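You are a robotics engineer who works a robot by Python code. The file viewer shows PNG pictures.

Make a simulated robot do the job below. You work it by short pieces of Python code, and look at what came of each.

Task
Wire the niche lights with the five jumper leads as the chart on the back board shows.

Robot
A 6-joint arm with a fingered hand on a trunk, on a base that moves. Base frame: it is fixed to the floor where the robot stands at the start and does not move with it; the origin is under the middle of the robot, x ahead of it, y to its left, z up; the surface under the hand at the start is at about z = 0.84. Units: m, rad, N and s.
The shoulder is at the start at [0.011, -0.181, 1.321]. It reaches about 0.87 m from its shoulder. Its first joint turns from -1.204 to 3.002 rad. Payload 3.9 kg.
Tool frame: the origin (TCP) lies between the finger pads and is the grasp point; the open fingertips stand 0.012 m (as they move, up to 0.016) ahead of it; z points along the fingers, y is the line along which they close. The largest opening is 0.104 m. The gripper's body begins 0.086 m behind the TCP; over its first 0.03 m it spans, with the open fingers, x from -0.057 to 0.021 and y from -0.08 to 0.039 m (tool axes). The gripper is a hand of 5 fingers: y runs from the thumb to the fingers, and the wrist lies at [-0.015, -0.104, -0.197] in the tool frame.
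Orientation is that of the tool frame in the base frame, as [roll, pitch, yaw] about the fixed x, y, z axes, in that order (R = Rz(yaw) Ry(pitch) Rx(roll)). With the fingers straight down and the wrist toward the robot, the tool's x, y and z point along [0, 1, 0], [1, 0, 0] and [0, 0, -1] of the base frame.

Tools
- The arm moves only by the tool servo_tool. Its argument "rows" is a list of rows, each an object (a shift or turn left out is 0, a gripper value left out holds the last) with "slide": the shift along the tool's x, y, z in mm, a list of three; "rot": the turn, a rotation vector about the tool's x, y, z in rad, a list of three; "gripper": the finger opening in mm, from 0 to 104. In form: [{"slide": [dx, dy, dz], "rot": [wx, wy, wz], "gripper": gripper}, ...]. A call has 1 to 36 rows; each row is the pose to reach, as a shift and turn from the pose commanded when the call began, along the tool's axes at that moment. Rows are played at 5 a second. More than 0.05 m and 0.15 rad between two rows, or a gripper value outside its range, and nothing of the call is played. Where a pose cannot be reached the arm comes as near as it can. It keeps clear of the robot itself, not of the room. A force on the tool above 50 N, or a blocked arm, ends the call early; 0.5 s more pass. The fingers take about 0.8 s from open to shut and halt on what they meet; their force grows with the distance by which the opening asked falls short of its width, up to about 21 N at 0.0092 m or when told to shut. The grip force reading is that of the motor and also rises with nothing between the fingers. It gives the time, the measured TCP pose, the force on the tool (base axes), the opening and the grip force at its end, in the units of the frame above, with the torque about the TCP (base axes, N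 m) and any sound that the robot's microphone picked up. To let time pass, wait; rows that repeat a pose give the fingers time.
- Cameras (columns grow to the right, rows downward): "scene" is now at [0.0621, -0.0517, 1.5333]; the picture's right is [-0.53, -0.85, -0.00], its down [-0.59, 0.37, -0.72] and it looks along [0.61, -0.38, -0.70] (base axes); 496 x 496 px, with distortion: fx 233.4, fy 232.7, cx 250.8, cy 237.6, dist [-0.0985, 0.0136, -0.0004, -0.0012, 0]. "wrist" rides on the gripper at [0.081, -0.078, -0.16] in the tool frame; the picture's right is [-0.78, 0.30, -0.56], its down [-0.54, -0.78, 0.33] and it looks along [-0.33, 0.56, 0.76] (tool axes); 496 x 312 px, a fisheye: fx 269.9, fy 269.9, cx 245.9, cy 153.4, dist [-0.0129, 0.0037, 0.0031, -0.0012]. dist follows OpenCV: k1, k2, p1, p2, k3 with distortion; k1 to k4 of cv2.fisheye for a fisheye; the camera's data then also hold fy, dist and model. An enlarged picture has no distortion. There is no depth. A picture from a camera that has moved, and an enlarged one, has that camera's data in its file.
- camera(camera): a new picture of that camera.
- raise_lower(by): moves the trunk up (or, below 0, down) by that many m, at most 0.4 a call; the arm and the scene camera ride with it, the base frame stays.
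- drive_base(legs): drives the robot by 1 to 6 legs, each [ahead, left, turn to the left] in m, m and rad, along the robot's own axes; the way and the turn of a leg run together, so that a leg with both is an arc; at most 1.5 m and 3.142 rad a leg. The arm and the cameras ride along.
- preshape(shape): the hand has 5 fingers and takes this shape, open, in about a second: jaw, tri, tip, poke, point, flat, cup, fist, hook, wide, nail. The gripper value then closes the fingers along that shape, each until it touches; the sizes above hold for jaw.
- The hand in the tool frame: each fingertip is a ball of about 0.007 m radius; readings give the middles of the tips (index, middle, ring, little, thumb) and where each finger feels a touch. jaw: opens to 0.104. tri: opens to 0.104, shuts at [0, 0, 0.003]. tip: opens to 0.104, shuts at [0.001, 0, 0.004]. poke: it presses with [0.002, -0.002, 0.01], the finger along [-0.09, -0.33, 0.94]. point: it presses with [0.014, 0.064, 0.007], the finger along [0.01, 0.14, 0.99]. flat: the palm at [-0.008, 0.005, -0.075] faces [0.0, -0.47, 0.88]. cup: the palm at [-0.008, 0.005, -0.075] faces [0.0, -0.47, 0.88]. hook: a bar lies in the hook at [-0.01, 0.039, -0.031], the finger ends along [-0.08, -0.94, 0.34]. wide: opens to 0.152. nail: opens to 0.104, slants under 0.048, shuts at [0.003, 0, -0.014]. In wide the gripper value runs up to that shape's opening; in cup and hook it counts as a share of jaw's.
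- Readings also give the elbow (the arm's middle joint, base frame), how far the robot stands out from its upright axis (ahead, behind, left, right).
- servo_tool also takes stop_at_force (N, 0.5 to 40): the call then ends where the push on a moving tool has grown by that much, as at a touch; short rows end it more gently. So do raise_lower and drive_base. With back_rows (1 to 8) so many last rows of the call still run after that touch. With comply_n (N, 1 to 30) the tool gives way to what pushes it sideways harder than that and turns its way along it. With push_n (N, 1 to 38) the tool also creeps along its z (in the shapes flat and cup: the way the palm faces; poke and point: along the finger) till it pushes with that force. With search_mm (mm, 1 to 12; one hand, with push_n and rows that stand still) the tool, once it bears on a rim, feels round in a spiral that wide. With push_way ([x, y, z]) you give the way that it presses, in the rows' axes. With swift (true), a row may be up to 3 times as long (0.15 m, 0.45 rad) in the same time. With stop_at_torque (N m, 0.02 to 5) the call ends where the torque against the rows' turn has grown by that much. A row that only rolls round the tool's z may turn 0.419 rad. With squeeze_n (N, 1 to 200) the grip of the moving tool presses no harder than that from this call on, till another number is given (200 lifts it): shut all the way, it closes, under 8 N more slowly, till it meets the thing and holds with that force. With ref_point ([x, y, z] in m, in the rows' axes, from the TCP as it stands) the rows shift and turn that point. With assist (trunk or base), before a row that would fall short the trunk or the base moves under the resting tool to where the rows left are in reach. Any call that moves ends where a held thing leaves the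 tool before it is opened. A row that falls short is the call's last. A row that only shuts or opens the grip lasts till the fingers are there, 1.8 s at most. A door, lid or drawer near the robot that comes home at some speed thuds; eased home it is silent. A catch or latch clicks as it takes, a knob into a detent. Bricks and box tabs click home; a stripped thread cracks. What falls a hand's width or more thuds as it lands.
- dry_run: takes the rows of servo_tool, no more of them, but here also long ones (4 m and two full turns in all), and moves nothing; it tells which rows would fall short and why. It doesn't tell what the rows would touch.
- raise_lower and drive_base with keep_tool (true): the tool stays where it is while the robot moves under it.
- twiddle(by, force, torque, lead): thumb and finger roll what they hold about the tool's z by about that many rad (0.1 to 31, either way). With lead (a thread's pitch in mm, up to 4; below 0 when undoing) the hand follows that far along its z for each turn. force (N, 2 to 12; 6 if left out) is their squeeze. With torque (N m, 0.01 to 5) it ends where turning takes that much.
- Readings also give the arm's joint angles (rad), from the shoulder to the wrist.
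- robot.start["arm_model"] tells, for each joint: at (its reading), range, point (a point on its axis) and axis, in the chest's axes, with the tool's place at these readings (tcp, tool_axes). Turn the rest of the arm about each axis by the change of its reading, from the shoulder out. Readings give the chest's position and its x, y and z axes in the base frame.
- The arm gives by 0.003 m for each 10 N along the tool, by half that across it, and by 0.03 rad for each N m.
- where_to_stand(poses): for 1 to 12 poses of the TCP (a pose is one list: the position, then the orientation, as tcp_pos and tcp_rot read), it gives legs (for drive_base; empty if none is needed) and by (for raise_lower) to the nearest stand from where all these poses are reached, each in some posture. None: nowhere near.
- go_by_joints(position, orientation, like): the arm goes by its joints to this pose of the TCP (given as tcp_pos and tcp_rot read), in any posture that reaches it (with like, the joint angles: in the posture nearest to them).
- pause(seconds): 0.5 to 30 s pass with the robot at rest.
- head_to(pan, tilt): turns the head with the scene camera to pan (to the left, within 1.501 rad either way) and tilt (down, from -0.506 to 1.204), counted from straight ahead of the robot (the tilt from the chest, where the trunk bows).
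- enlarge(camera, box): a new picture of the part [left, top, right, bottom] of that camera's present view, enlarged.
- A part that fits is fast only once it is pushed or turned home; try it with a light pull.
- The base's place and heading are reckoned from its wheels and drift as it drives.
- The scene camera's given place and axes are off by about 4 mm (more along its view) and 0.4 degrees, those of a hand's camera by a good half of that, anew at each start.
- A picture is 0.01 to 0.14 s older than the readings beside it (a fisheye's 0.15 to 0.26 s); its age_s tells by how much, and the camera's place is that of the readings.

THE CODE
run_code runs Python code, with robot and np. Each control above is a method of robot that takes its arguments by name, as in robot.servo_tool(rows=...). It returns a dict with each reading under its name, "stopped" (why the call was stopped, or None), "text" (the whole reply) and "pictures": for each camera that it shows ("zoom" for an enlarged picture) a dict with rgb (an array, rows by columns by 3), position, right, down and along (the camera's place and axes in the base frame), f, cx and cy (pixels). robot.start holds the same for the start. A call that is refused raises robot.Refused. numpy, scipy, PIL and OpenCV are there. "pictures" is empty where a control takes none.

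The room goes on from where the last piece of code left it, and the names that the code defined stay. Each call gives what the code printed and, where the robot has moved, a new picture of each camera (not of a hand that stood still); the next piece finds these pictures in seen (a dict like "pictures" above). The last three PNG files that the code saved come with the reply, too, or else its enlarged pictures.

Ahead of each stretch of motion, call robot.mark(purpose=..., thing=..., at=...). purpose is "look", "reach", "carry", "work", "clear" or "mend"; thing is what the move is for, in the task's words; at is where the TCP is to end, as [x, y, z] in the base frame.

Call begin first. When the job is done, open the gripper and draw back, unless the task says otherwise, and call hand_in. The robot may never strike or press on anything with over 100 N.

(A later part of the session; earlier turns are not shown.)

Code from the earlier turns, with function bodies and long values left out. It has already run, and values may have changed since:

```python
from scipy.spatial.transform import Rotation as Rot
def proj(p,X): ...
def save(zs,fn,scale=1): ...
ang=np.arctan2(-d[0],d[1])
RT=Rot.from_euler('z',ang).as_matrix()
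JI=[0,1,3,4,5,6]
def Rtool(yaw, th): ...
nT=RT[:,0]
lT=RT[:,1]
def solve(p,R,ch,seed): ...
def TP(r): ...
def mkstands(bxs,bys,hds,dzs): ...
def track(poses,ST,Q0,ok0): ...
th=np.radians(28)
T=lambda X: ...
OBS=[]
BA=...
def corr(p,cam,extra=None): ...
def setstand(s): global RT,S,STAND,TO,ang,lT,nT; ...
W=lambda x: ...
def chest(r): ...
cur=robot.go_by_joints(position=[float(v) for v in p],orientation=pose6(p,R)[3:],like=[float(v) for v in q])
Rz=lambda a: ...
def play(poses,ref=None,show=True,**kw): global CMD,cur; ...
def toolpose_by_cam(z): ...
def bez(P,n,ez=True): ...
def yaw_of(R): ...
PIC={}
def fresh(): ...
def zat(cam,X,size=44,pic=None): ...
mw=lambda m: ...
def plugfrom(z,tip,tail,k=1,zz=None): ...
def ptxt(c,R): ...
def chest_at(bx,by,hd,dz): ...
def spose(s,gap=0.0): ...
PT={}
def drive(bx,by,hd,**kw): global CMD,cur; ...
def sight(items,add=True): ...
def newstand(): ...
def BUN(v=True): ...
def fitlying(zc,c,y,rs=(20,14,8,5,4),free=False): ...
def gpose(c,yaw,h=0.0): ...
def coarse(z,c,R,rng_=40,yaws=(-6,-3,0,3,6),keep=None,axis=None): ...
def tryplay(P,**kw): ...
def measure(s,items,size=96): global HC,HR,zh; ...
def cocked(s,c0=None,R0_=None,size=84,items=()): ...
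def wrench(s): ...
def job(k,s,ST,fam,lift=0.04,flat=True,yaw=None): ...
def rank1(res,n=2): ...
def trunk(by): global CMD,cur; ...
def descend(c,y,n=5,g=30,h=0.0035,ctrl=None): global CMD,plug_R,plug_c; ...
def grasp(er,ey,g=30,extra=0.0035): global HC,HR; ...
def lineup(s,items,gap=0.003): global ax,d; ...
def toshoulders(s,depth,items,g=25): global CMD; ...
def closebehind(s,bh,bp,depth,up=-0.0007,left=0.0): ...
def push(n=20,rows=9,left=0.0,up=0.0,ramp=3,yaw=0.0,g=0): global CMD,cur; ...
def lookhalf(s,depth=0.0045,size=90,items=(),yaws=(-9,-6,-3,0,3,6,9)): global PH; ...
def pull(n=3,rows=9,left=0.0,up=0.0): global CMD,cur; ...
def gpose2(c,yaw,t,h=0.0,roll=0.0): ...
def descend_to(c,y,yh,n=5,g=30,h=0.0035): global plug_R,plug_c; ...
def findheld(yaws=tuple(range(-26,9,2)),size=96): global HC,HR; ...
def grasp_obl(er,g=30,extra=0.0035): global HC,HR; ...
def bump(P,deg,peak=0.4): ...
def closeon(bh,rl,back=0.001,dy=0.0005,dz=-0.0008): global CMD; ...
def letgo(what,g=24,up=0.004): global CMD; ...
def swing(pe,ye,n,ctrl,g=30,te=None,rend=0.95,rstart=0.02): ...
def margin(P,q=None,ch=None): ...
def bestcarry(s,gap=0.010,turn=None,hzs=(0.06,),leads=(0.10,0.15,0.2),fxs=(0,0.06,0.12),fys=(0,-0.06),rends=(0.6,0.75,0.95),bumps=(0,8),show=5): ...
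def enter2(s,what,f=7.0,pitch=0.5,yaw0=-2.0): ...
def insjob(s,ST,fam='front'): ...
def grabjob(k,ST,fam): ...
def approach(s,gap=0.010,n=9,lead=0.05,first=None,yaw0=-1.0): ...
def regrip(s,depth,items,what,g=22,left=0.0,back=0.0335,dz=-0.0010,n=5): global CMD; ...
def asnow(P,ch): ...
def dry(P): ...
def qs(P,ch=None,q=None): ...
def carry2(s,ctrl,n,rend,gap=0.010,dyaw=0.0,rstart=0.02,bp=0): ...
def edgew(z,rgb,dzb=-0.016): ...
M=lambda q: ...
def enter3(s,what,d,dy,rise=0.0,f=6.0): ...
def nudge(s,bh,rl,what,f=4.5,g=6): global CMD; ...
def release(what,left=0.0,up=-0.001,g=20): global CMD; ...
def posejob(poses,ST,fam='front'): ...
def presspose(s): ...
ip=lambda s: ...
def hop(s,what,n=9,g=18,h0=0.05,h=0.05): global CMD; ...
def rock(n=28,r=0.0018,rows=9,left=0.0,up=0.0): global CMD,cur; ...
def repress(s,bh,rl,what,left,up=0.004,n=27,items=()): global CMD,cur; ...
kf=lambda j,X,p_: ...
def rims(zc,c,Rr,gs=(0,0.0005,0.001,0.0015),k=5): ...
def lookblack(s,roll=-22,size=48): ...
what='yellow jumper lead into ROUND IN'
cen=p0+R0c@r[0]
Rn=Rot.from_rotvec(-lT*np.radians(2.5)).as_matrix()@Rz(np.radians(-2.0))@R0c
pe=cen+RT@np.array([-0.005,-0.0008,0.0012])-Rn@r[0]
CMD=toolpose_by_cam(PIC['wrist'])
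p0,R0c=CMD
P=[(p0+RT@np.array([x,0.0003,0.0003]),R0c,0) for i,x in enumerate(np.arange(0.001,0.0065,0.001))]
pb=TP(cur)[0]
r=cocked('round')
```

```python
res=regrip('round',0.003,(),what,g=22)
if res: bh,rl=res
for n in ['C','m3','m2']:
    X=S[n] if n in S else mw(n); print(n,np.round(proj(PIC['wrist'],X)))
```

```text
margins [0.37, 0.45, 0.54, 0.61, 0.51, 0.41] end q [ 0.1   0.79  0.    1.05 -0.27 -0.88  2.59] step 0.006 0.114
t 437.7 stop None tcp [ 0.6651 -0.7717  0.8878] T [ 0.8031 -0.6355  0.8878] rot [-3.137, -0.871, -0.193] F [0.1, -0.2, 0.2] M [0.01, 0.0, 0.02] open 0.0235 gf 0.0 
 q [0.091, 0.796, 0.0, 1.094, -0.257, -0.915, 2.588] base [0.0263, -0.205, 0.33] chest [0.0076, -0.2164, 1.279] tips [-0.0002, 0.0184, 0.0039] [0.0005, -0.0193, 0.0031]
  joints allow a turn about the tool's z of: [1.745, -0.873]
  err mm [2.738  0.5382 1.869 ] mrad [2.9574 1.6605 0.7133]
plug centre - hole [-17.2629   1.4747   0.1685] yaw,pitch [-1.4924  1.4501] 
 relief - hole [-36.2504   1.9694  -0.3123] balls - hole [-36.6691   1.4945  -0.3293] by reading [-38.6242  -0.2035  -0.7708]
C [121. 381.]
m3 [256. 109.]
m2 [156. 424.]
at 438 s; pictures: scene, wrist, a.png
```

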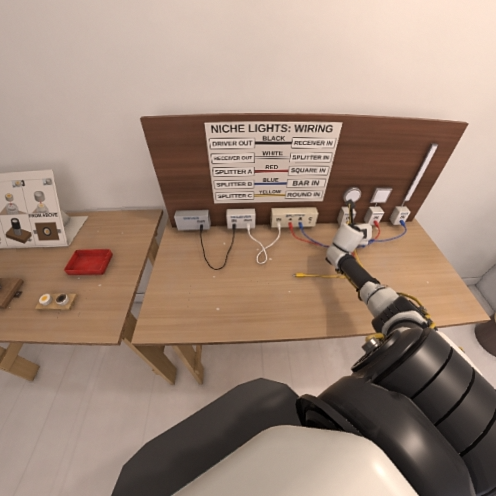

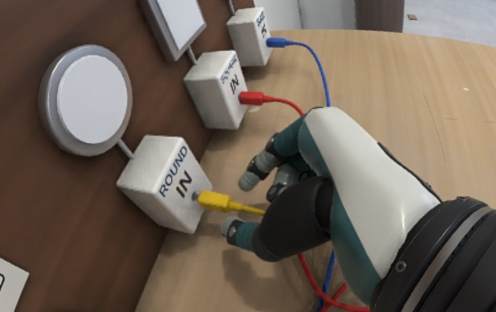

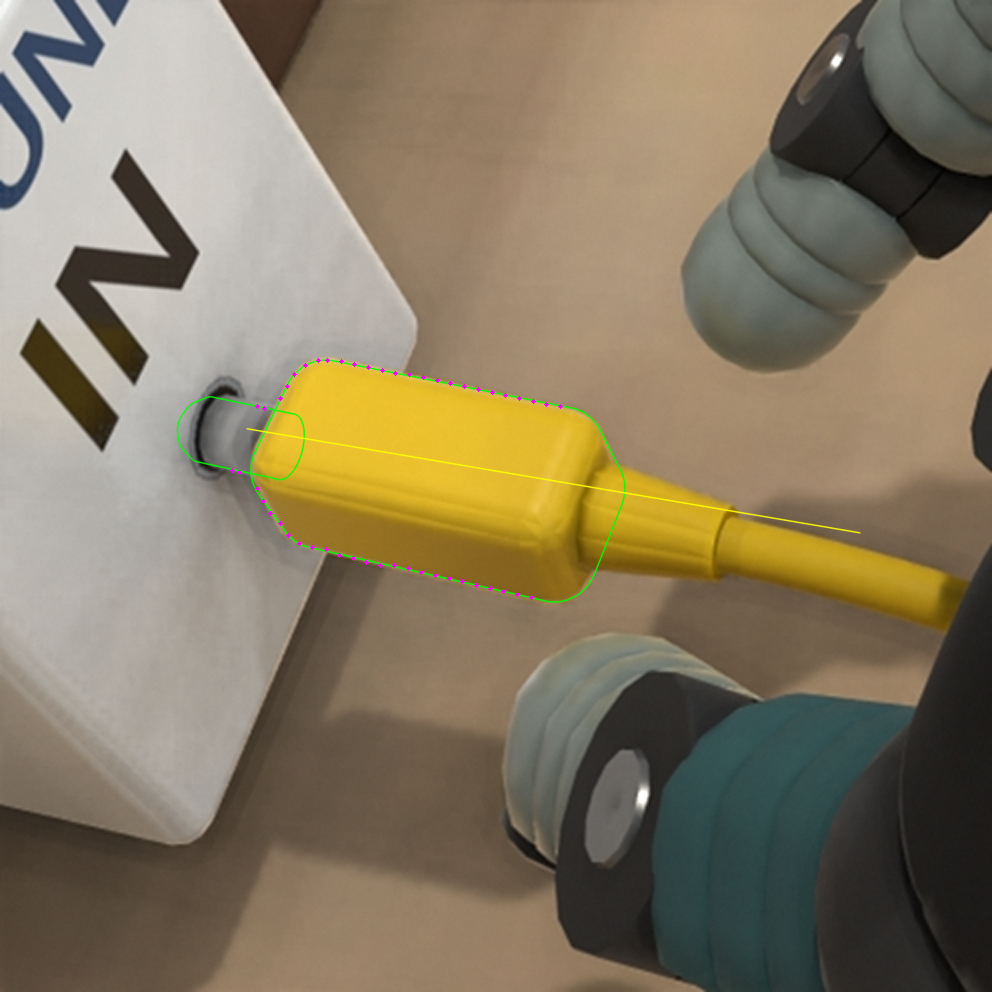

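```python
ok=closeon(bh,rl,dy=0.0002,dz=-0.0007)
tp=np.array(cur['fingertips']); sep=np.linalg.norm(tp[0]-tp[4]); print(ok,sep)
FF=0.0052
if 0.0115<sep<0.0185:
    robot.mark(purpose='work',thing=what,at=[float(v) for v in CMD[0]+0.007*nT])
    sn=push(26,10,left=FF,up=0.003,ramp=6); print('snap',sn)
    bh,rl=lookhalf('round',0.009 if sn else 0.003)
```

```text
shift [-0.5813  0.6749 -0.683 ]
t 439.5 stop stopped in row 3: the held thing left the tool; the commanded pose is now the measured one tcp [ 0.6636 -0.7702  0.886 ] T [ 0.8013 -0.6343  0.886 ] rot [-3.135, -0.879, -0.195] F [0.4, -0.3, -0.7] M [0.01, 0.0, 0.0] open 0.0076 gf 5.9 
 q [0.084, 0.794, 0.0, 1.096, -0.267, -0.909, 2.604] base [0.0263, -0.205, 0.33] chest [0.0076, -0.2165, 1.279] tips [0.0015, 0.0083, 0.0038] [0.0002, -0.0077, 0.0018]
  touch: [[-0.0002, 0.0026, 0.0055], -, -, -, [-0.0015, -0.0023, 0.0052]] | joints allow a turn about the tool's z of: [1.396, -0.873] | stopped in row 3: the held thing left the tool; the commanded pose is now the measured one
  err mm [-1.2722 -0.4337  0.0788] mrad [-0.6123 -8.1474  2.1204]
True 0.01617683529000651
t 441.8 stop None tcp [ 0.6693 -0.772   0.889 ] T [ 0.8073 -0.635   0.889 ] rot [3.141, -0.869, -0.207] F [-26.4, 1.3, 2.2] M [0.02, 0.08, -0.2] open 0.0048 gf 4.6 
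 q [0.168, 0.764, 0.0, 1.021, -0.29, -0.906, 2.555] base [0.0262, -0.205, 0.33] chest [0.0009, -0.2166, 1.279] tips [0.0015, 0.0083, 0.0038] [-0.0007, -0.0037, 0.0018]
  mean force: [-25.67, 1.18, 2.61] | touch: [[0.0022, 0.0066, 0.0077], -, -, -, [-0.0012, -0.0007, 0.0064]] | joints allow a turn about the tool's z of: [1.571, -0.698]
moved [ 5.9375 -0.6899  3.    ] F [-26.1697  -3.7144   2.2   ]
snap False
plug centre - hole [-17.4437   1.6412  -0.1216] yaw,pitch [2.8877 3.249 ] 
 relief - hole [-36.3891   0.6855  -1.1984] balls - hole [-32.8514   3.8482   0.5855] by reading [-34.8604  -2.504    1.0661]
at 442 s; pictures: scene, wrist, a.png
```

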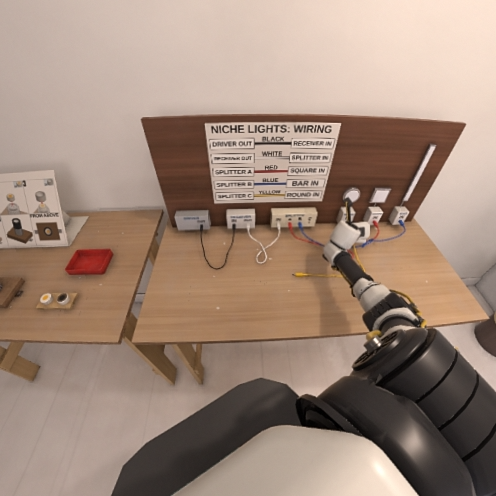

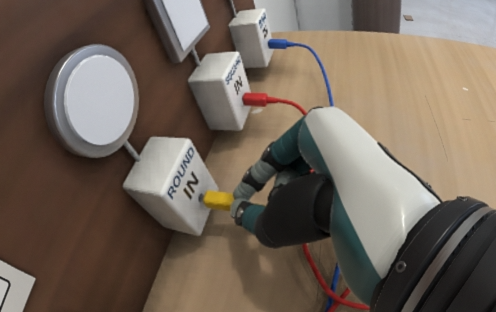

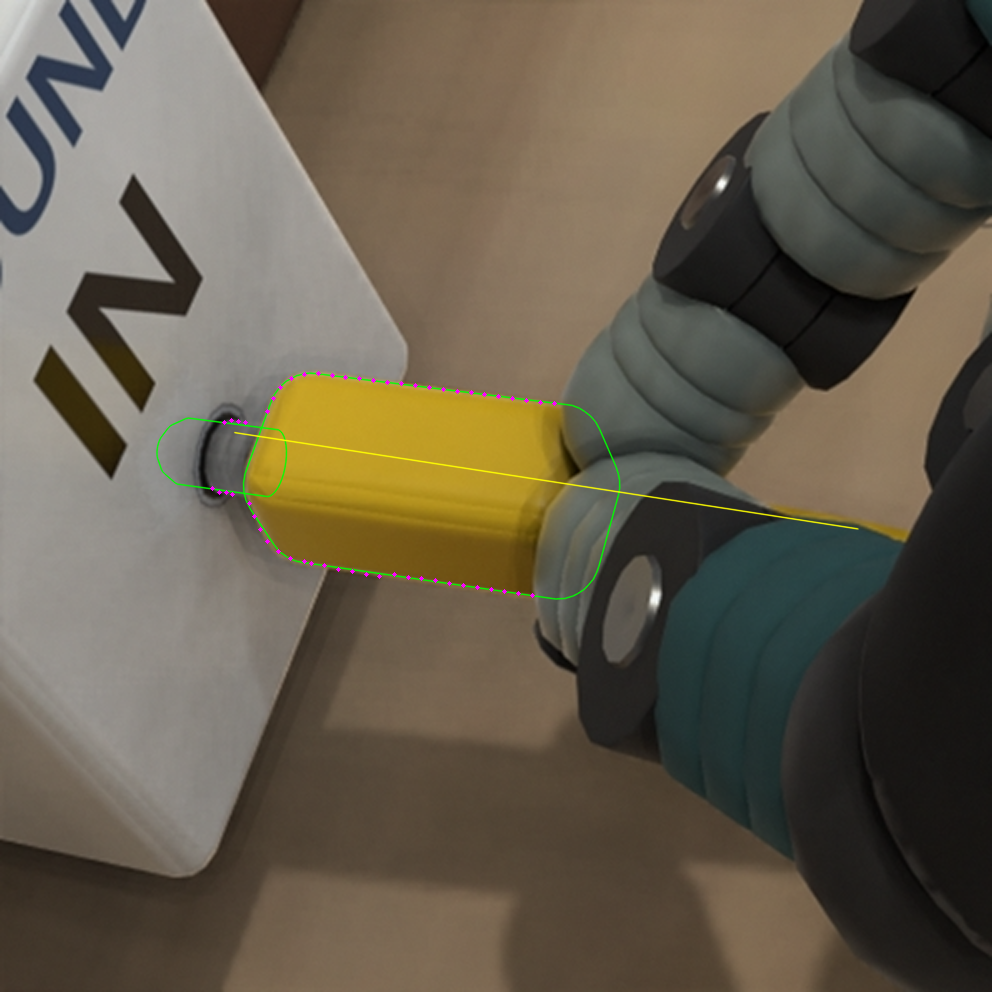

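```python
sn=rock(28,0.0015,7,0.0006,0.0004); print('snap',sn)
bh,rl=lookhalf('round',0.009 if sn else 0.003)
```

```text
t 443.8 stop None tcp [ 0.6742 -0.7706  0.8912] T [ 0.8118 -0.6327  0.8912] rot [3.139, -0.871, -0.206] F [-27.6, 3.4, 7.2] M [-0.03, 0.04, -0.25] open 0.0024 gf 17.4 
 q [0.19, 0.761, 0.0, 1.002, -0.297, -0.899, 2.545] base [0.0262, -0.205, 0.33] chest [0.0003, -0.2161, 1.2787] tips [0.0018, 0.007, 0.0031] [0.0014, -0.0018, 0.0006]
  touch: [[0.0017, 0.0077, 0.0083], -, -, -, [-0.0009, -0.0015, 0.0047]] | joints allow a turn about the tool's z of: [1.396, -0.698] | heard: snap
moved [4.547  2.3011 2.2   ] F [-27.7451  -1.8792   7.2   ]
snap True
plug centre - hole [-11.761    0.0417   0.3325] yaw,pitch [0.6165 0.0047] 
 relief - hole [-30.7599  -0.1628   0.3309] balls - hole [-28.6548   3.2528   4.5795] by reading [-30.2709  -0.5043   4.8041]
at 444 s; pictures: scene, wrist, a.png
```

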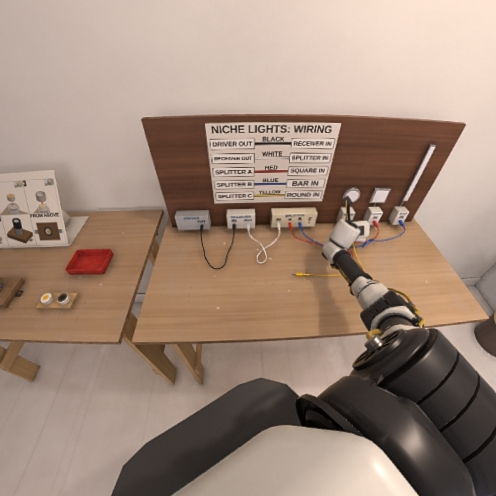

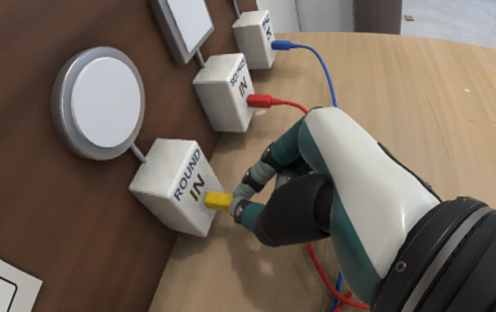

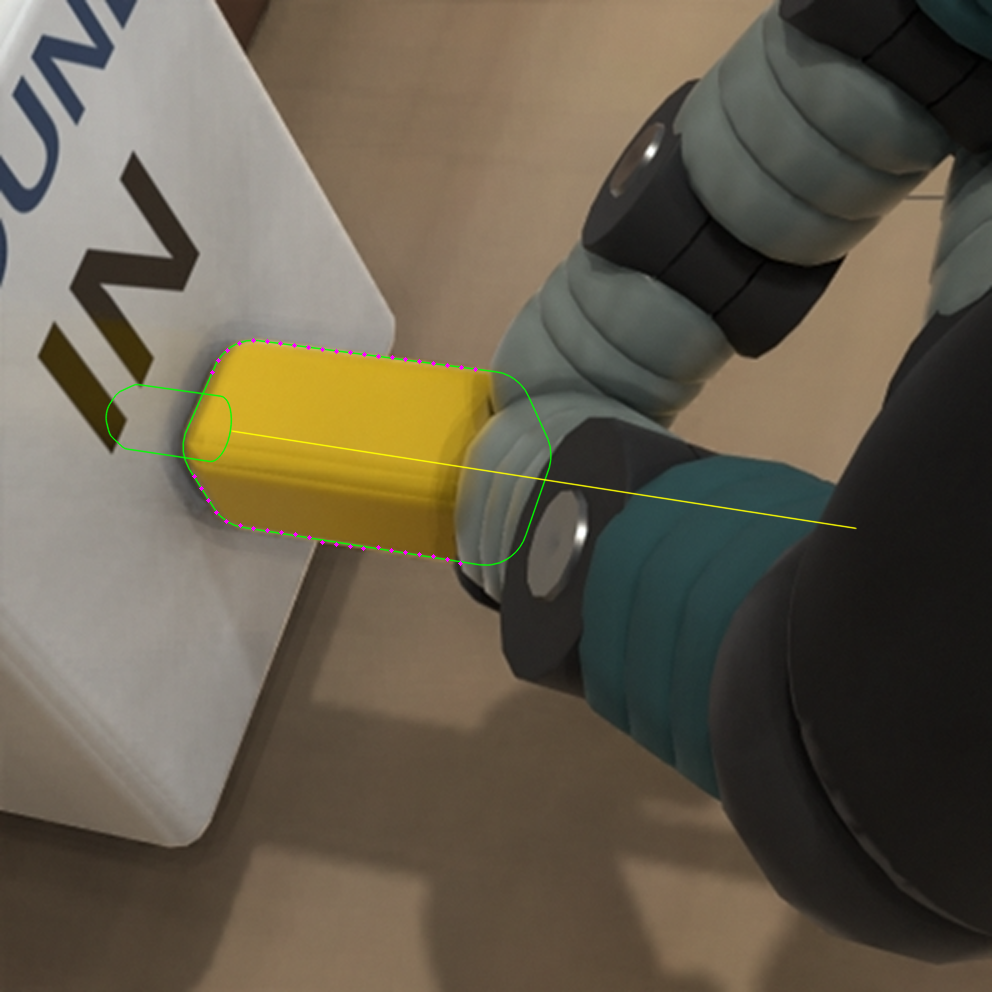

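```python
release(what,left=-0.7*FF,up=0.0,g=22)
bh,rl=lookhalf('round',0.009)
fresh(); s1=sight([('scene','C'),('scene','m1'),('scene','m5')]); BUN()
zs=zat('scene',W([0.60,-0.40,0.844]),44); zb=zat('scene',W([0.66,-0.50,0.844]),130); save([zs,zb],'b.png',1.3); save(s1,'c.png')
```

```text
t 444.9 stop None tcp [ 0.6732 -0.7699  0.8908] T [ 0.8107 -0.6322  0.8908] rot [-3.141, -0.879, -0.194] F [-3.8, -0.3, 2.5] M [-0.02, 0.0, -0.06] open 0.0022 gf 20.9 
 q [0.133, 0.782, 0.0, 1.061, -0.278, -0.904, 2.576] base [0.0265, -0.205, 0.33] chest [0.0061, -0.2182, 1.2786] tips [0.0027, 0.0064, 0.0033] [0.0014, -0.0018, 0.0006]
  touch: [[0.0026, 0.0065, 0.0087], -, -, -, [0.0012, -0.002, 0.0067]] | joints allow a turn about the tool's z of: [1.571, -0.873]
moved [-1.1143  0.4983 -0.4   ] F [-3.6748 -1.013   2.5   ]
t 446.0 stop None tcp [ 0.6699 -0.7675  0.8933] T [ 0.807  -0.6305  0.8933] rot [-3.138, -0.879, -0.194] F [0.3, -0.1, -0.1] M [0.0, -0.01, -0.01] open 0.0233 gf 0.1 
 q [0.105, 0.791, 0.0, 1.094, -0.264, -0.92, 2.585] base [0.0263, -0.205, 0.33] chest [0.0064, -0.2177, 1.2784] tips [0.0001, 0.0193, 0.0045] [0.0001, -0.0193, 0.0028]
  joints allow a turn about the tool's z of: [1.745, -0.873]
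  err mm [2.1874 1.8108 1.7564] mrad [-0.2976  1.2663  2.0198]
plug centre - hole [-12.3481   0.9238  -0.4502] yaw,pitch [-0.4294  1.0583] 
 relief - hole [-31.3443   1.0662  -0.8011] balls - hole [-34.0432   5.7965   3.8771] by reading [-34.6038   4.3721   4.616 ]
cost 136.3 n 192 maxres mm 0.37 sz 0.8834+-0.0009 zt 0.8384 sy [-0.0496 -0.1777 -0.2317 -0.3517 -0.3977 -0.4378 -0.4778 -0.6348 -0.7548 -0.875 ]
 stand [-0.0033  0.0043 -0.1903] cams [[ 0.5958 -5.2916 -0.752  -3.1085  1.1205  2.806 ]
 [-0.9084 -0.2019 -3.0195  1.89    0.2615  1.6093]] max view [1.2772 1.4111 1.0403 1.935  4.1989 7.023 ]
at 446 s; pictures: scene, wrist, a.png, b.png, c.png
```

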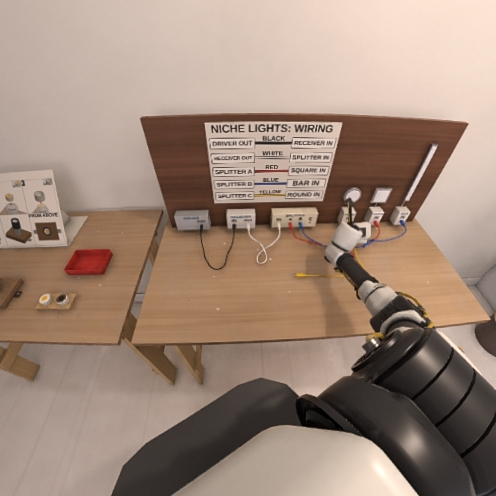

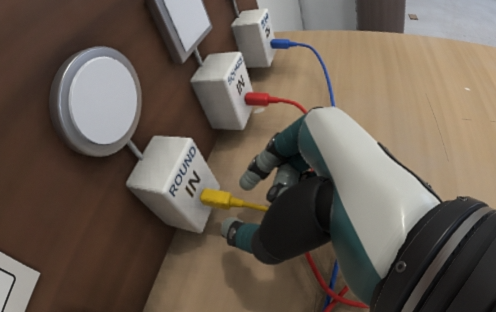

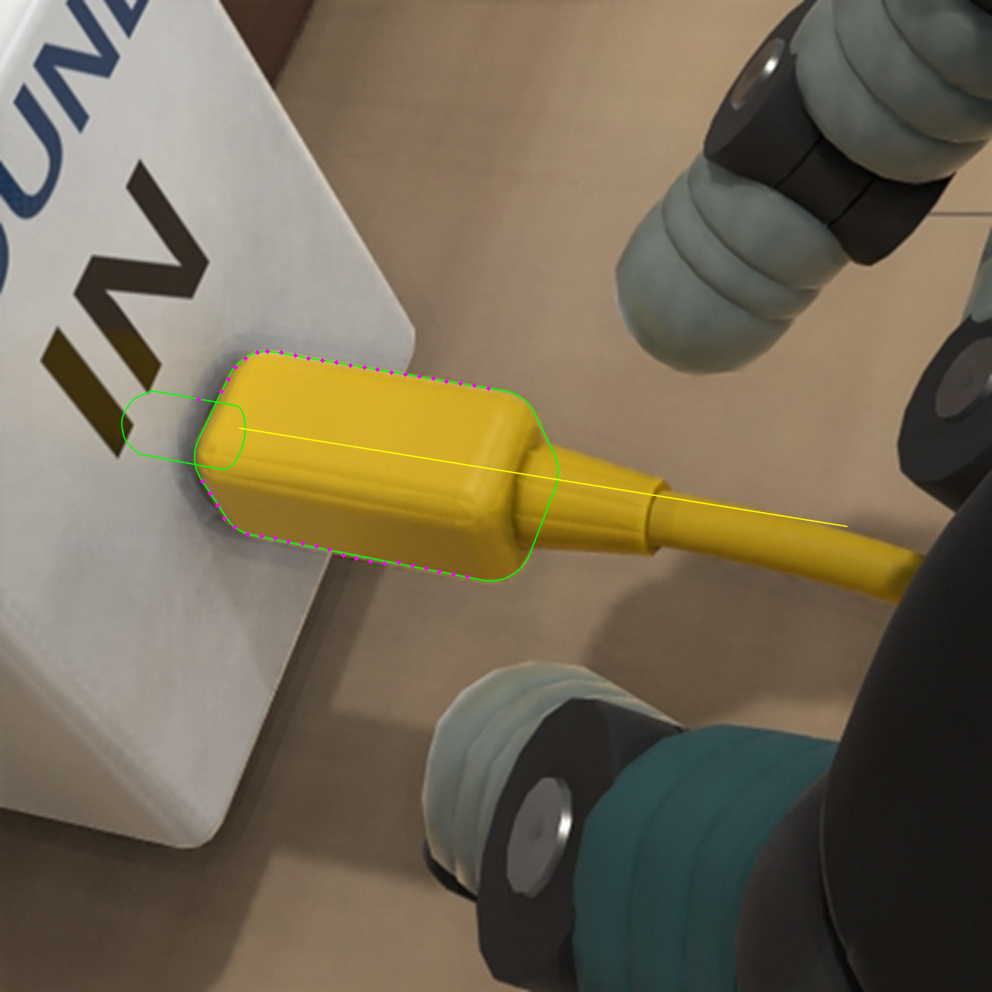

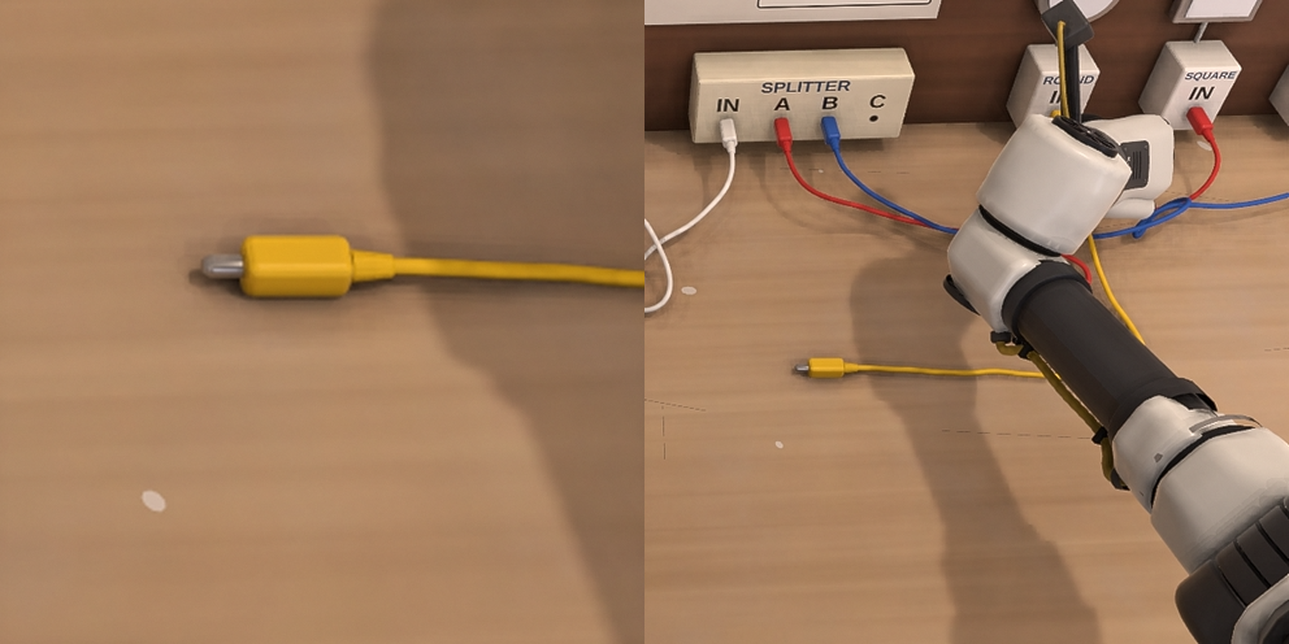

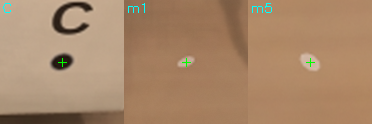

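```python
zc=corr(zs,'scene'); c,R,Lp=plugfrom(zc,(202,266),(393,266),1.3); print(Lp,ptxt(c,R))
c,R,im=fitlying(zc,c,yaw_of(R),rs=(8,6,4)); save(im,'a.png',0.6)
y1c,y1y=c,yaw_of(R); print(T(c),np.degrees(y1y-ang))
fresh(); CMD=toolpose_by_cam(PIC['wrist']); p0=CMD[0]
pe,Re=gpose(y1c,y1y,0.03)
for c1,c2,n in [((0.79,-0.63,0.96),(0.66,-0.45,0.95),16),((0.795,-0.63,0.96),(0.68,-0.42,0.95),18)]:
    P=swing(pe,y1y,n,[W(c1),W(c2)],g=30,rstart=0.05,rend=0.97)
    print(margin(P),dry(P)); print(np.c_[np.array([T(p[0]) for p in P]).round(3),qs(P)])
```

```text
0.04556145389034433 T [ 0.6183 -0.3983  0.8444] yawT 87.6
T [ 0.6185 -0.3982  0.8444] yawT 87.1
[ 0.6185 -0.3982  0.8444] 87.0688834943441
(np.float64(-1.0), np.float64(0.35105510742358587)) would fall short: row 6, 7, 8, 9, 10, 11, 12, 13, 14, 15, 16 (row 6: the arm can't take that pose from this posture; short by 0.006 m and 0.035 rad; t
[[ 0.804 -0.63   0.896  0.12   0.79   1.08  -0.26  -0.92   2.58 ]
 [ 0.801 -0.628  0.904  0.07   0.83   1.15  -0.21  -0.93   2.56 ]
 [ 0.795 -0.623  0.912 -0.02   0.89   1.24  -0.1   -0.92   2.51 ]
 [ 0.787 -0.614  0.921 -0.14   0.99   1.35   0.01  -0.89   2.48 ]
 [ 0.775 -0.6    0.929 -0.3    1.12   1.45   0.11  -0.83   2.51 ]
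 [ 0.76  -0.582  0.934 -0.66   1.42   1.54   0.13  -0.69   2.83 ]
 [ 0.742 -0.56   0.938 -0.48   1.25   1.65   0.27  -0.73   2.38 ]
 [ 0.722 -0.534  0.938 -0.62   1.36   1.74   0.3   -0.64   2.38 ]
 [ 0.702 -0.508  0.935 -0.64   1.36   1.83   0.38  -0.62   2.18 ]
 [ 0.682 -0.483  0.93  -0.66   1.37   1.85   0.31  -0.58   2.14 ]
 [ 0.665 -0.46   0.922 -0.72   1.37   1.84   0.22  -0.48   2.14 ]
 [ 0.65  -0.441  0.913 -0.76   1.36   1.82   0.13  -0.38   2.14 ]
 [ 0.638 -0.426  0.904 -0.76   1.34   1.78   0.04  -0.31   2.14 ]
 [ 0.63  -0.415  0.895 -0.81   1.4    1.71  -0.28  -0.19   2.46 ]
 [ 0.624 -0.408  0.887 -0.81   1.41   1.67  -0.44  -0.11   2.59 ]
 [ 0.62  -0.404  0.882 -0.82   1.4    1.7   -0.42  -0.14   2.55 ]]
(np.float64(-1.0), np.float64(0.23788279404946444)) would fall short: row 8, 9, 10, 11, 12, 13, 14, 15, 16, 17, 18 (row 8: the arm can't take that pose from this posture; short by 0.026 m and 0.14 rad; 
[[ 0.805 -0.63   0.896  0.12   0.79   1.07  -0.26  -0.91   2.58 ]
 [ 0.803 -0.628  0.902  0.09   0.81   1.12  -0.23  -0.93   2.56 ]
 [ 0.799 -0.624  0.909  0.03   0.86   1.2   -0.14  -0.92   2.51 ]
 [ 0.794 -0.617  0.917 -0.06   0.93   1.29  -0.05  -0.9    2.47 ]
 [ 0.786 -0.605  0.924 -0.17   1.02   1.38   0.05  -0.87   2.45 ]
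 [ 0.776 -0.59   0.931 -0.3    1.13   1.47   0.13  -0.83   2.47 ]
 [ 0.763 -0.57   0.935 -0.54   1.33   1.56   0.17  -0.73   2.64 ]
 [ 0.748 -0.548  0.938 -0.59   1.36   1.64   0.21  -0.68   2.55 ]
 [ 0.731 -0.523  0.938 -0.72   1.5    1.72   0.22  -0.58   2.61 ]
 [ 0.714 -0.498  0.936 -0.8    1.57   1.76   0.19  -0.52   2.61 ]
 [ 0.696 -0.475  0.931 -0.78   1.55   1.85   0.28  -0.5    2.38 ]
 [ 0.68  -0.454  0.925 -0.81   1.54   1.85   0.17  -0.44   2.38 ]
 [ 0.664 -0.437  0.917 -0.83   1.51   1.83   0.06  -0.37   2.38 ]
 [ 0.651 -0.424  0.909 -0.84   1.48   1.81  -0.04  -0.31   2.38 ]
 [ 0.64  -0.414  0.901 -0.85   1.46   1.75  -0.23  -0.24   2.5  ]
 [ 0.631 -0.409  0.893 -0.81   1.42   1.71  -0.3   -0.18   2.48 ]
 [ 0.625 -0.405  0.887 -0.81   1.41   1.68  -0.42  -0.12   2.57 ]
 [ 0.62  -0.404  0.882 -0.82   1.4    1.7   -0.42  -0.14   2.55 ]]
at 446 s; pictures: scene, wrist, a.png
```

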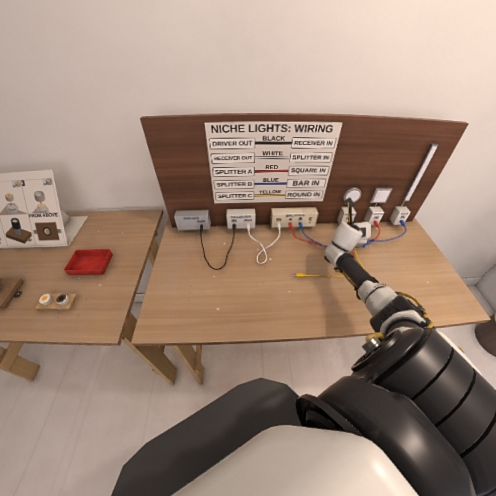

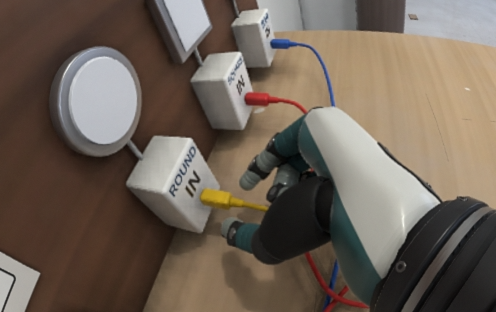

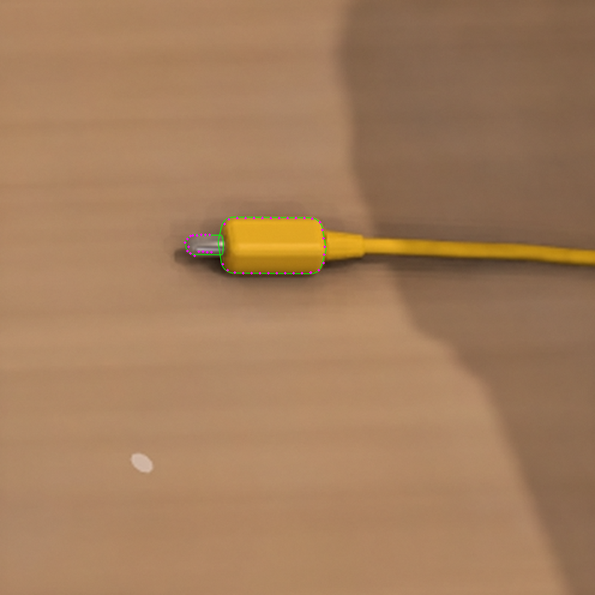

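```python
L,cs,Rs=mkstands([0.02,0.05,0.08,0.11,0.14],np.arange(-0.60,-0.19,0.04),[10,20,25,30,35,40,45,50],[-0.04]); ST=(L,cs,Rs)
PT['y1']=(T(y1c),y1y-ang)
mc,Qc,_=insjob('C',ST)
# path from C (pre-insert) back to the grasp, tracked continuously
def cpath(yw,n=12,mid=(0.70,-0.44,0.93)):
    pa,Ra=spose('C',0.012); pb,Rb=gpose(y1c,yw,0.0)
    pts,ts=bez([pa,pa-0.06*nT+[0,0,0.03],pb+[0,0,0.07],pb],n)
    return [(p,Rtool(ang+(yw-ang)*np.clip((t-0.1)/0.8,0,1),th)) for p,t in zip(pts,ts)]
for dyw in (0,-12):
    mg,Qg=track(cpath(y1y+np.radians(dyw),16),ST,Qc,mc)
    print('dyw',dyw)
    for i in np.argsort(-mg)[:10]: print(L[i].round(2),'C',mc[i].round(2),Qc[i][JI].round(2),'path',mg[i].round(2),Qg[i][JI].round(2))
```

```text
dyw 0
[ 0.08 -0.24 25.   -0.04] C 0.5 [ 0.62  0.32  0.98 -0.5  -1.38  2.06] path 0.5 [-0.32  0.81  1.93  0.55 -0.71  1.01]
[ 0.08 -0.28 25.   -0.04] C 0.48 [ 0.66  0.24  0.95 -0.58 -1.4   2.09] path 0.48 [-0.21  0.63  1.95  0.47 -0.87  0.92]
[ 0.11 -0.2  20.   -0.04] C 0.51 [ 0.56  0.29  1.09 -0.5  -1.38  2.  ] path 0.47 [-0.36  0.85  1.95  0.64 -0.67  0.93]
[ 0.14 -0.2  10.   -0.04] C 0.49 [ 0.61  0.09  1.06 -0.65 -1.33  1.93] path 0.46 [-0.14  0.55  1.97  0.65 -0.97  0.58]
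[ 0.11 -0.24 20.   -0.04] C 0.5 [ 0.59  0.21  1.07 -0.57 -1.41  2.02] path 0.45 [-0.25  0.67  1.98  0.55 -0.84  0.85]
[ 0.11 -0.28 20.   -0.04] C 0.49 [ 0.62  0.13  1.03 -0.65 -1.42  2.05] path 0.45 [-0.17  0.48  2.    0.45 -0.97  0.77]
[ 0.11 -0.32 20.   -0.04] C 0.43 [ 0.66  0.06  0.98 -0.72 -1.43  2.09] path 0.43 [-0.09  0.3   1.99  0.34 -1.07  0.69]
[ 0.08 -0.32 25.   -0.04] C 0.42 [ 0.7   0.17  0.89 -0.65 -1.41  2.13] path 0.42 [-0.12  0.45  1.95  0.38 -0.98  0.84]
[ 0.11 -0.36 25.   -0.04] C 0.42 [ 0.63  0.08  1.02 -0.71 -1.5   2.14] path 0.42 [-0.12  0.26  2.02  0.23 -1.07  0.78]
[ 0.08 -0.28 30.   -0.04] C 0.42 [ 0.56  0.35  1.06 -0.48 -1.47  2.12] path 0.42 [-0.39  0.81  1.97  0.4  -0.71  1.2 ]
dyw -12
[ 0.08 -0.24 25.   -0.04] C 0.5 [ 0.62  0.32  0.98 -0.5  -1.38  2.06] path 0.49 [-0.31  0.69  1.96  0.28 -0.83  1.26]
[ 0.08 -0.28 25.   -0.04] C 0.48 [ 0.66  0.24  0.95 -0.58 -1.4   2.09] path 0.48 [-0.21  0.51  1.97  0.21 -0.95  1.13]
[ 0.11 -0.2  20.   -0.04] C 0.51 [ 0.56  0.29  1.09 -0.5  -1.38  2.  ] path 0.46 [-0.36  0.74  1.99  0.34 -0.78  1.2 ]
[ 0.14 -0.2  10.   -0.04] C 0.49 [ 0.61  0.09  1.06 -0.65 -1.33  1.93] path 0.45 [-0.17  0.43  2.01  0.38 -0.99  0.8 ]
[ 0.11 -0.28 20.   -0.04] C 0.49 [ 0.62  0.13  1.03 -0.65 -1.42  2.05] path 0.44 [-0.18  0.35  2.02  0.18 -1.02  0.96]
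[ 0.11 -0.24 20.   -0.04] C 0.5 [ 0.59  0.21  1.07 -0.57 -1.41  2.02] path 0.44 [-0.26  0.54  2.01  0.27 -0.92  1.07]
[ 0.11 -0.32 20.   -0.04] C 0.43 [ 0.66  0.06  0.98 -0.72 -1.43  2.09] path 0.43 [-0.11  0.17  2.    0.08 -1.09  0.86]
[ 0.08 -0.32 25.   -0.04] C 0.42 [ 0.7   0.17  0.89 -0.65 -1.41  2.13] path 0.42 [-0.12  0.33  1.96  0.12 -1.04  1.03]
[ 0.11 -0.36 25.   -0.04] C 0.42 [ 0.63  0.08  1.02 -0.71 -1.5   2.14] path 0.42 [-0.13  0.13  2.02 -0.03 -1.09  0.94]
[ 0.08 -0.28 30.   -0.04] C 0.42 [ 0.56  0.35  1.06 -0.48 -1.47  2.12] path 0.42 [-0.37  0.68  2.    0.16 -0.85  1.4 ]
at 446 s; pictures: none, as the robot has not moved
```

```python
ch=chest(cur); print(T(ch[0]), T(chest_at(0.063,-0.20,np.radians(30),-0.04)[0]), BA['stands'][STAND], np.degrees(ang))
ST1=(np.zeros((1,4)),ch[0][None],ch[1][None])
m1,Q1,_=insjob('C',ST1); print(m1,Q1[0][JI].round(2))
for dyw in (0,-12):
    mg,Qg=track(cpath(y1y+np.radians(dyw),16),ST1,Q1,m1); print(mg,Qg[0][JI].round(2))
    print(qs(cpath(y1y+np.radians(dyw),16),q=Q1[0]))
print([j['range'] for j in robot.start['arm_model']['joints']] if 'joints' in robot.start['arm_model'] else robot.start['arm_model'])
```

```text
[ 0.0515 -0.2161  1.2784] [ 0.0433 -0.2163  1.2795] [-0.0033  0.0043 -0.1903] -10.902181858181008
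[0.4851] [ 0.5   0.5   1.05 -0.33 -1.39  2.08]
[-1.] [-0.8   1.3   1.72 -0.26 -0.16  2.3 ]
[[ 0.48  0.51  1.09 -0.32 -1.41  2.08]
 [ 0.45  0.51  1.15 -0.3  -1.45  2.08]
 [ 0.38  0.53  1.25 -0.27 -1.47  2.06]
 [ 0.27  0.58  1.41 -0.19 -1.45  2.01]
 [ 0.14  0.65  1.56 -0.09 -1.42  1.97]
 [-0.    0.74  1.7   0.01 -1.35  1.96]
 [-0.17  0.87  1.82  0.1  -1.24  1.99]
 [-0.36  1.03  1.9   0.17 -1.07  2.07]
 [-0.68  1.35  1.93  0.1  -0.81  2.4 ]
 [-0.81  1.44  1.91 -0.01 -0.61  2.5 ]
 [-0.85  1.44  1.86 -0.12 -0.45  2.5 ]
 [-0.88  1.46  1.76 -0.35 -0.3   2.65]
 [-0.83  1.39  1.7  -0.41 -0.17  2.57]
 [-0.82  1.37  1.68 -0.47 -0.12  2.58]
 [-0.8   1.31  1.74 -0.18 -0.17  2.22]
 [-0.73  1.22  1.79  0.13 -0.25  1.83]]
[-1.] [-0.7   1.13  1.87  0.01 -0.47  2.  ]
[[ 0.48  0.51  1.09 -0.32 -1.41  2.08]
 [ 0.45  0.51  1.15 -0.3  -1.45  2.08]
 [ 0.39  0.53  1.25 -0.27 -1.47  2.07]
 [ 0.28  0.58  1.39 -0.2  -1.47  2.02]
 [ 0.16  0.63  1.54 -0.12 -1.45  1.99]
 [ 0.03  0.71  1.68 -0.03 -1.4   1.98]
 [-0.12  0.8   1.8   0.05 -1.33  2.  ]
 [-0.28  0.92  1.9   0.11 -1.21  2.05]
 [-0.46  1.08  1.96  0.13 -1.05  2.15]
 [-0.71  1.33  1.97  0.05 -0.84  2.44]
 [-0.84  1.43  1.94 -0.08 -0.68  2.57]
 [-0.89  1.45  1.9  -0.21 -0.55  2.63]
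 [-0.86  1.39  1.85 -0.25 -0.46  2.54]
 [-0.86  1.36  1.83 -0.28 -0.41  2.52]
 [-0.75  1.21  1.86 -0.07 -0.45  2.16]
 [-0.7   1.13  1.87  0.01 -0.47  2.  ]]
{'at': [0.7114, 1.50238, 0.0, 1.32697, 1.48667, -1.61391, -0.24592], 'range': [[-1.15192, 2.96706], [-0.40143, 2.56563], [0.0, 0.0], [0.03491, 2.51327], [-2.86234, 2.86234], [-2.00713, 2.00713], [-3.00197, 3.00197]], 'point': [[0.04, -0.1053, 0.0016], [0.04, -0.175, 0.0019], [0.0444, -0.274, -0.0028], [0.0774, -0.5051, 0.0058], [0.1456, -0.5571, 0.0601], [0.2873, -0.6661, 0.1797], [0.3206, -0.6665, 0.1359]], 'axis': [[0.0, -1.0, 0.0048], [-0.7575, -0.0031, -0.6529], [0.0, 0.0, 0.0], [-0.6514, -0.0648, 0.756], [0.7458, -0.238, 0.6222], [-0.1938, -0.9711, -0.1391], [0.6045, -0.0066, -0.7965]], 'slides': [False, False, False, False, False, False, False], 'tcp': [0.3924, -0.6528, -0.0173], 'tool_axes': [[-0.0002, 1.0, -0.0084], [1.0, 0.0002, 0.0034], [0.0034, -0.0084, -1.0]]}
at 446 s; pictures: none, as the robot has not moved
```

```python
fresh(); CMD=toolpose_by_cam(PIC['wrist']); p0=CMD[0]
pm=W((0.755,-0.575,0.945))
P=swing(pm,ang+np.radians(8),7,[p0+[0,0,0.035]-0.008*nT,W((0.785,-0.61,0.945))],g=28,te=np.radians(32),rstart=0.1,rend=1.0)
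print(margin(P),dry(P)); print(np.c_[np.array([T(p[0]) for p in P]).round(3),qs(P)])
chn=chest_at(0.085,-0.25,np.radians(24),-0.04)
qm=np.array(cur['joint angles'])
for p in P: qm=solve(p[0],p[1],chest(cur),qm)[0]
qn=solve(P[-1][0],P[-1][1],chn,qm)[0]; print(qn.round(2))
CM0=CMD; CMD=P[-1][:2]
pe,Re=gpose(y1c,y1y,0.03)
P2=swing(pe,y1y,14,[W((0.70,-0.50,0.945)),W((0.625,-0.41,0.93))],g=30,rstart=0.0,rend=0.97)
print(margin(P2,qn,chn)); print(np.c_[np.array([T(p[0]) for p in P2]).round(3),qs(P2,chn,qn)])
CMD=CM0
```

```text
(np.float64(0.42507358510642534), np.float64(0.12779656908265657)) every row is in reach
[[ 0.804 -0.63   0.899  0.11   0.8    1.09  -0.25  -0.93   2.58 ]
 [ 0.8   -0.627  0.912  0.09   0.84   1.18  -0.14  -1.01   2.48 ]
 [ 0.793 -0.621  0.925  0.07   0.89   1.27  -0.01  -1.12   2.35 ]
 [ 0.784 -0.61   0.936  0.08   0.93   1.35   0.09  -1.23   2.23 ]
 [ 0.773 -0.596  0.942  0.05   0.95   1.43   0.14  -1.31   2.2  ]
 [ 0.762 -0.583  0.945 -0.02   0.98   1.52   0.17  -1.34   2.24 ]
 [ 0.755 -0.575  0.945 -0.06   1.     1.57   0.17  -1.35   2.27 ]]
[ 0.25  0.62  0.    1.55 -0.15 -1.47  1.99]
(np.float64(0.4339001870008454), np.float64(0.11471524876920292))
[[ 0.749 -0.567  0.945  0.21   0.63   1.6   -0.13  -1.46   1.97 ]
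 [ 0.741 -0.556  0.945  0.17   0.64   1.66  -0.1   -1.45   1.94 ]
 [ 0.73  -0.542  0.944  0.11   0.66   1.74  -0.06  -1.42   1.91 ]
 [ 0.716 -0.524  0.943  0.04   0.69   1.82  -0.01  -1.39   1.87 ]
 [ 0.701 -0.504  0.94  -0.03   0.71   1.9    0.03  -1.34   1.82 ]
 [ 0.685 -0.484  0.937 -0.1    0.74   1.97   0.08  -1.28   1.76 ]
 [ 0.669 -0.464  0.931 -0.17   0.76   2.03   0.13  -1.21   1.69 ]
 [ 0.654 -0.446  0.925 -0.22   0.78   2.06   0.18  -1.14   1.61 ]
 [ 0.642 -0.431  0.918 -0.26   0.8    2.08   0.23  -1.05   1.52 ]
 [ 0.633 -0.419  0.909 -0.29   0.82   2.08   0.3   -0.96   1.42 ]
 [ 0.626 -0.412  0.901 -0.31   0.84   2.07   0.38  -0.89   1.3  ]
 [ 0.623 -0.407  0.893 -0.31   0.85   2.05   0.47  -0.83   1.19 ]
 [ 0.621 -0.405  0.886 -0.31   0.86   2.02   0.54  -0.79   1.09 ]
 [ 0.62  -0.404  0.882 -0.3    0.84   2.02   0.55  -0.79   1.06 ]]
at 446 s; pictures: scene, wrist
```

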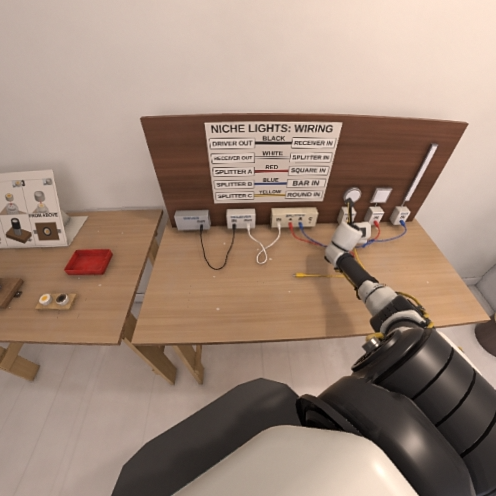

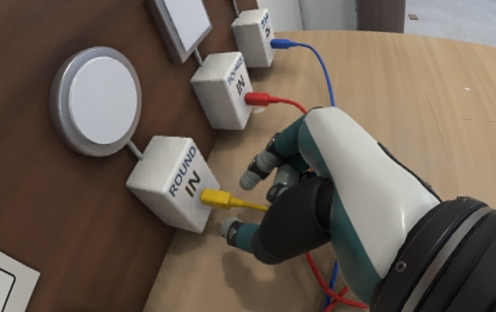

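```python
robot.mark(purpose='clear',thing='yellow jumper lead at ROUND IN',at=[float(v) for v in pm])
if tryplay(P):
    robot.mark(purpose='reach',thing='yellow jumper lead, second plug',at=[float(v) for v in pe])
    drive(0.088,-0.252,24,keep_tool=True)
    newstand()
    s1=sight([('wrist','C'),('scene','C'),('scene','m1'),('scene','m5'),('wrist','m3')]); BUN(); save(s1,'a.png',1.3)
    zs=zat('scene',y1c,44); zc=corr(zs,'scene'); c,R=coarse(zc,y1c,Rz(y1y),40); c,R,im=fitlying(zc,c,yaw_of(R),rs=(6,5,4)); save(im,'b.png',0.5)
    print(T(chest(cur)[0]),T(chn[0]))
```

```text
margins [0.43, 0.53, 0.61, 0.55, 0.51, 0.47, 0.44] end q [-0.06  1.    0.    1.57  0.17 -1.35  2.27] step 0.019 0.109
t 448.0 stop None tcp [ 0.6283 -0.7037  0.9465] T [ 0.7541 -0.5757  0.9465] rot [3.14, -0.562, -0.047] F [0.8, 0.2, 0.0] M [-0.02, -0.02, -0.01] open 0.0264 gf 0.1 
 q [-0.086, 1.023, 0.0, 1.602, 0.187, -1.361, 2.299] base [0.0263, -0.205, 0.33] chest [0.0063, -0.2178, 1.2784] tips [0.0005, 0.0214, 0.0043] [-0.0006, -0.0223, 0.0033]
  joints allow a turn about the tool's z of: [1.396, -0.524]
  err mm [-0.9223 -0.7402  1.5   ] mrad [-0.843  -3.6499  2.8063]
leg [-0.006 -0.055 -0.101]
t 449.9 stop None tcp [ 0.6306 -0.702   0.9464] T [ 0.756  -0.5736  0.9464] rot [-3.14, -0.559, -0.046] F [1.0, 0.9, 0.0] M [0.01, -0.04, 0.02] open 0.0264 gf 0.1 
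 q [0.213, 0.627, 0.0, 1.607, -0.15, -1.499, 1.998] base [0.04, -0.2632, 0.237] chest [0.0159, -0.2695, 1.2788] tips [0.0005, 0.0214, 0.0043] [-0.0006, -0.0223, 0.0033]
  base in T [ 0.0931 -0.2545  0.    ] 24.481281602781518
cost 138.0 n 197 maxres mm 0.36 sz 0.8834+-0.0009 zt 0.8384 sy [-0.0496 -0.1777 -0.2317 -0.3517 -0.3977 -0.4378 -0.4778 -0.6349 -0.7548 -0.875 ]
 stand [-0.0028  0.004  -0.1875] cams [[ 0.4481 -5.3152 -0.5209 -3.0544  1.2952  2.7941]
 [-0.9341 -0.2139 -2.9964  1.8283  0.3898  1.5751]] max view [1.275  1.3984 1.0546 1.9481 4.2193 7.0259]
T [ 0.6173 -0.3987  0.8444] yawT 87.4
[ 0.0693 -0.2652  1.2788] [ 0.0624 -0.2642  1.2795]
at 450 s; pictures: scene, wrist, a.png, b.png
```

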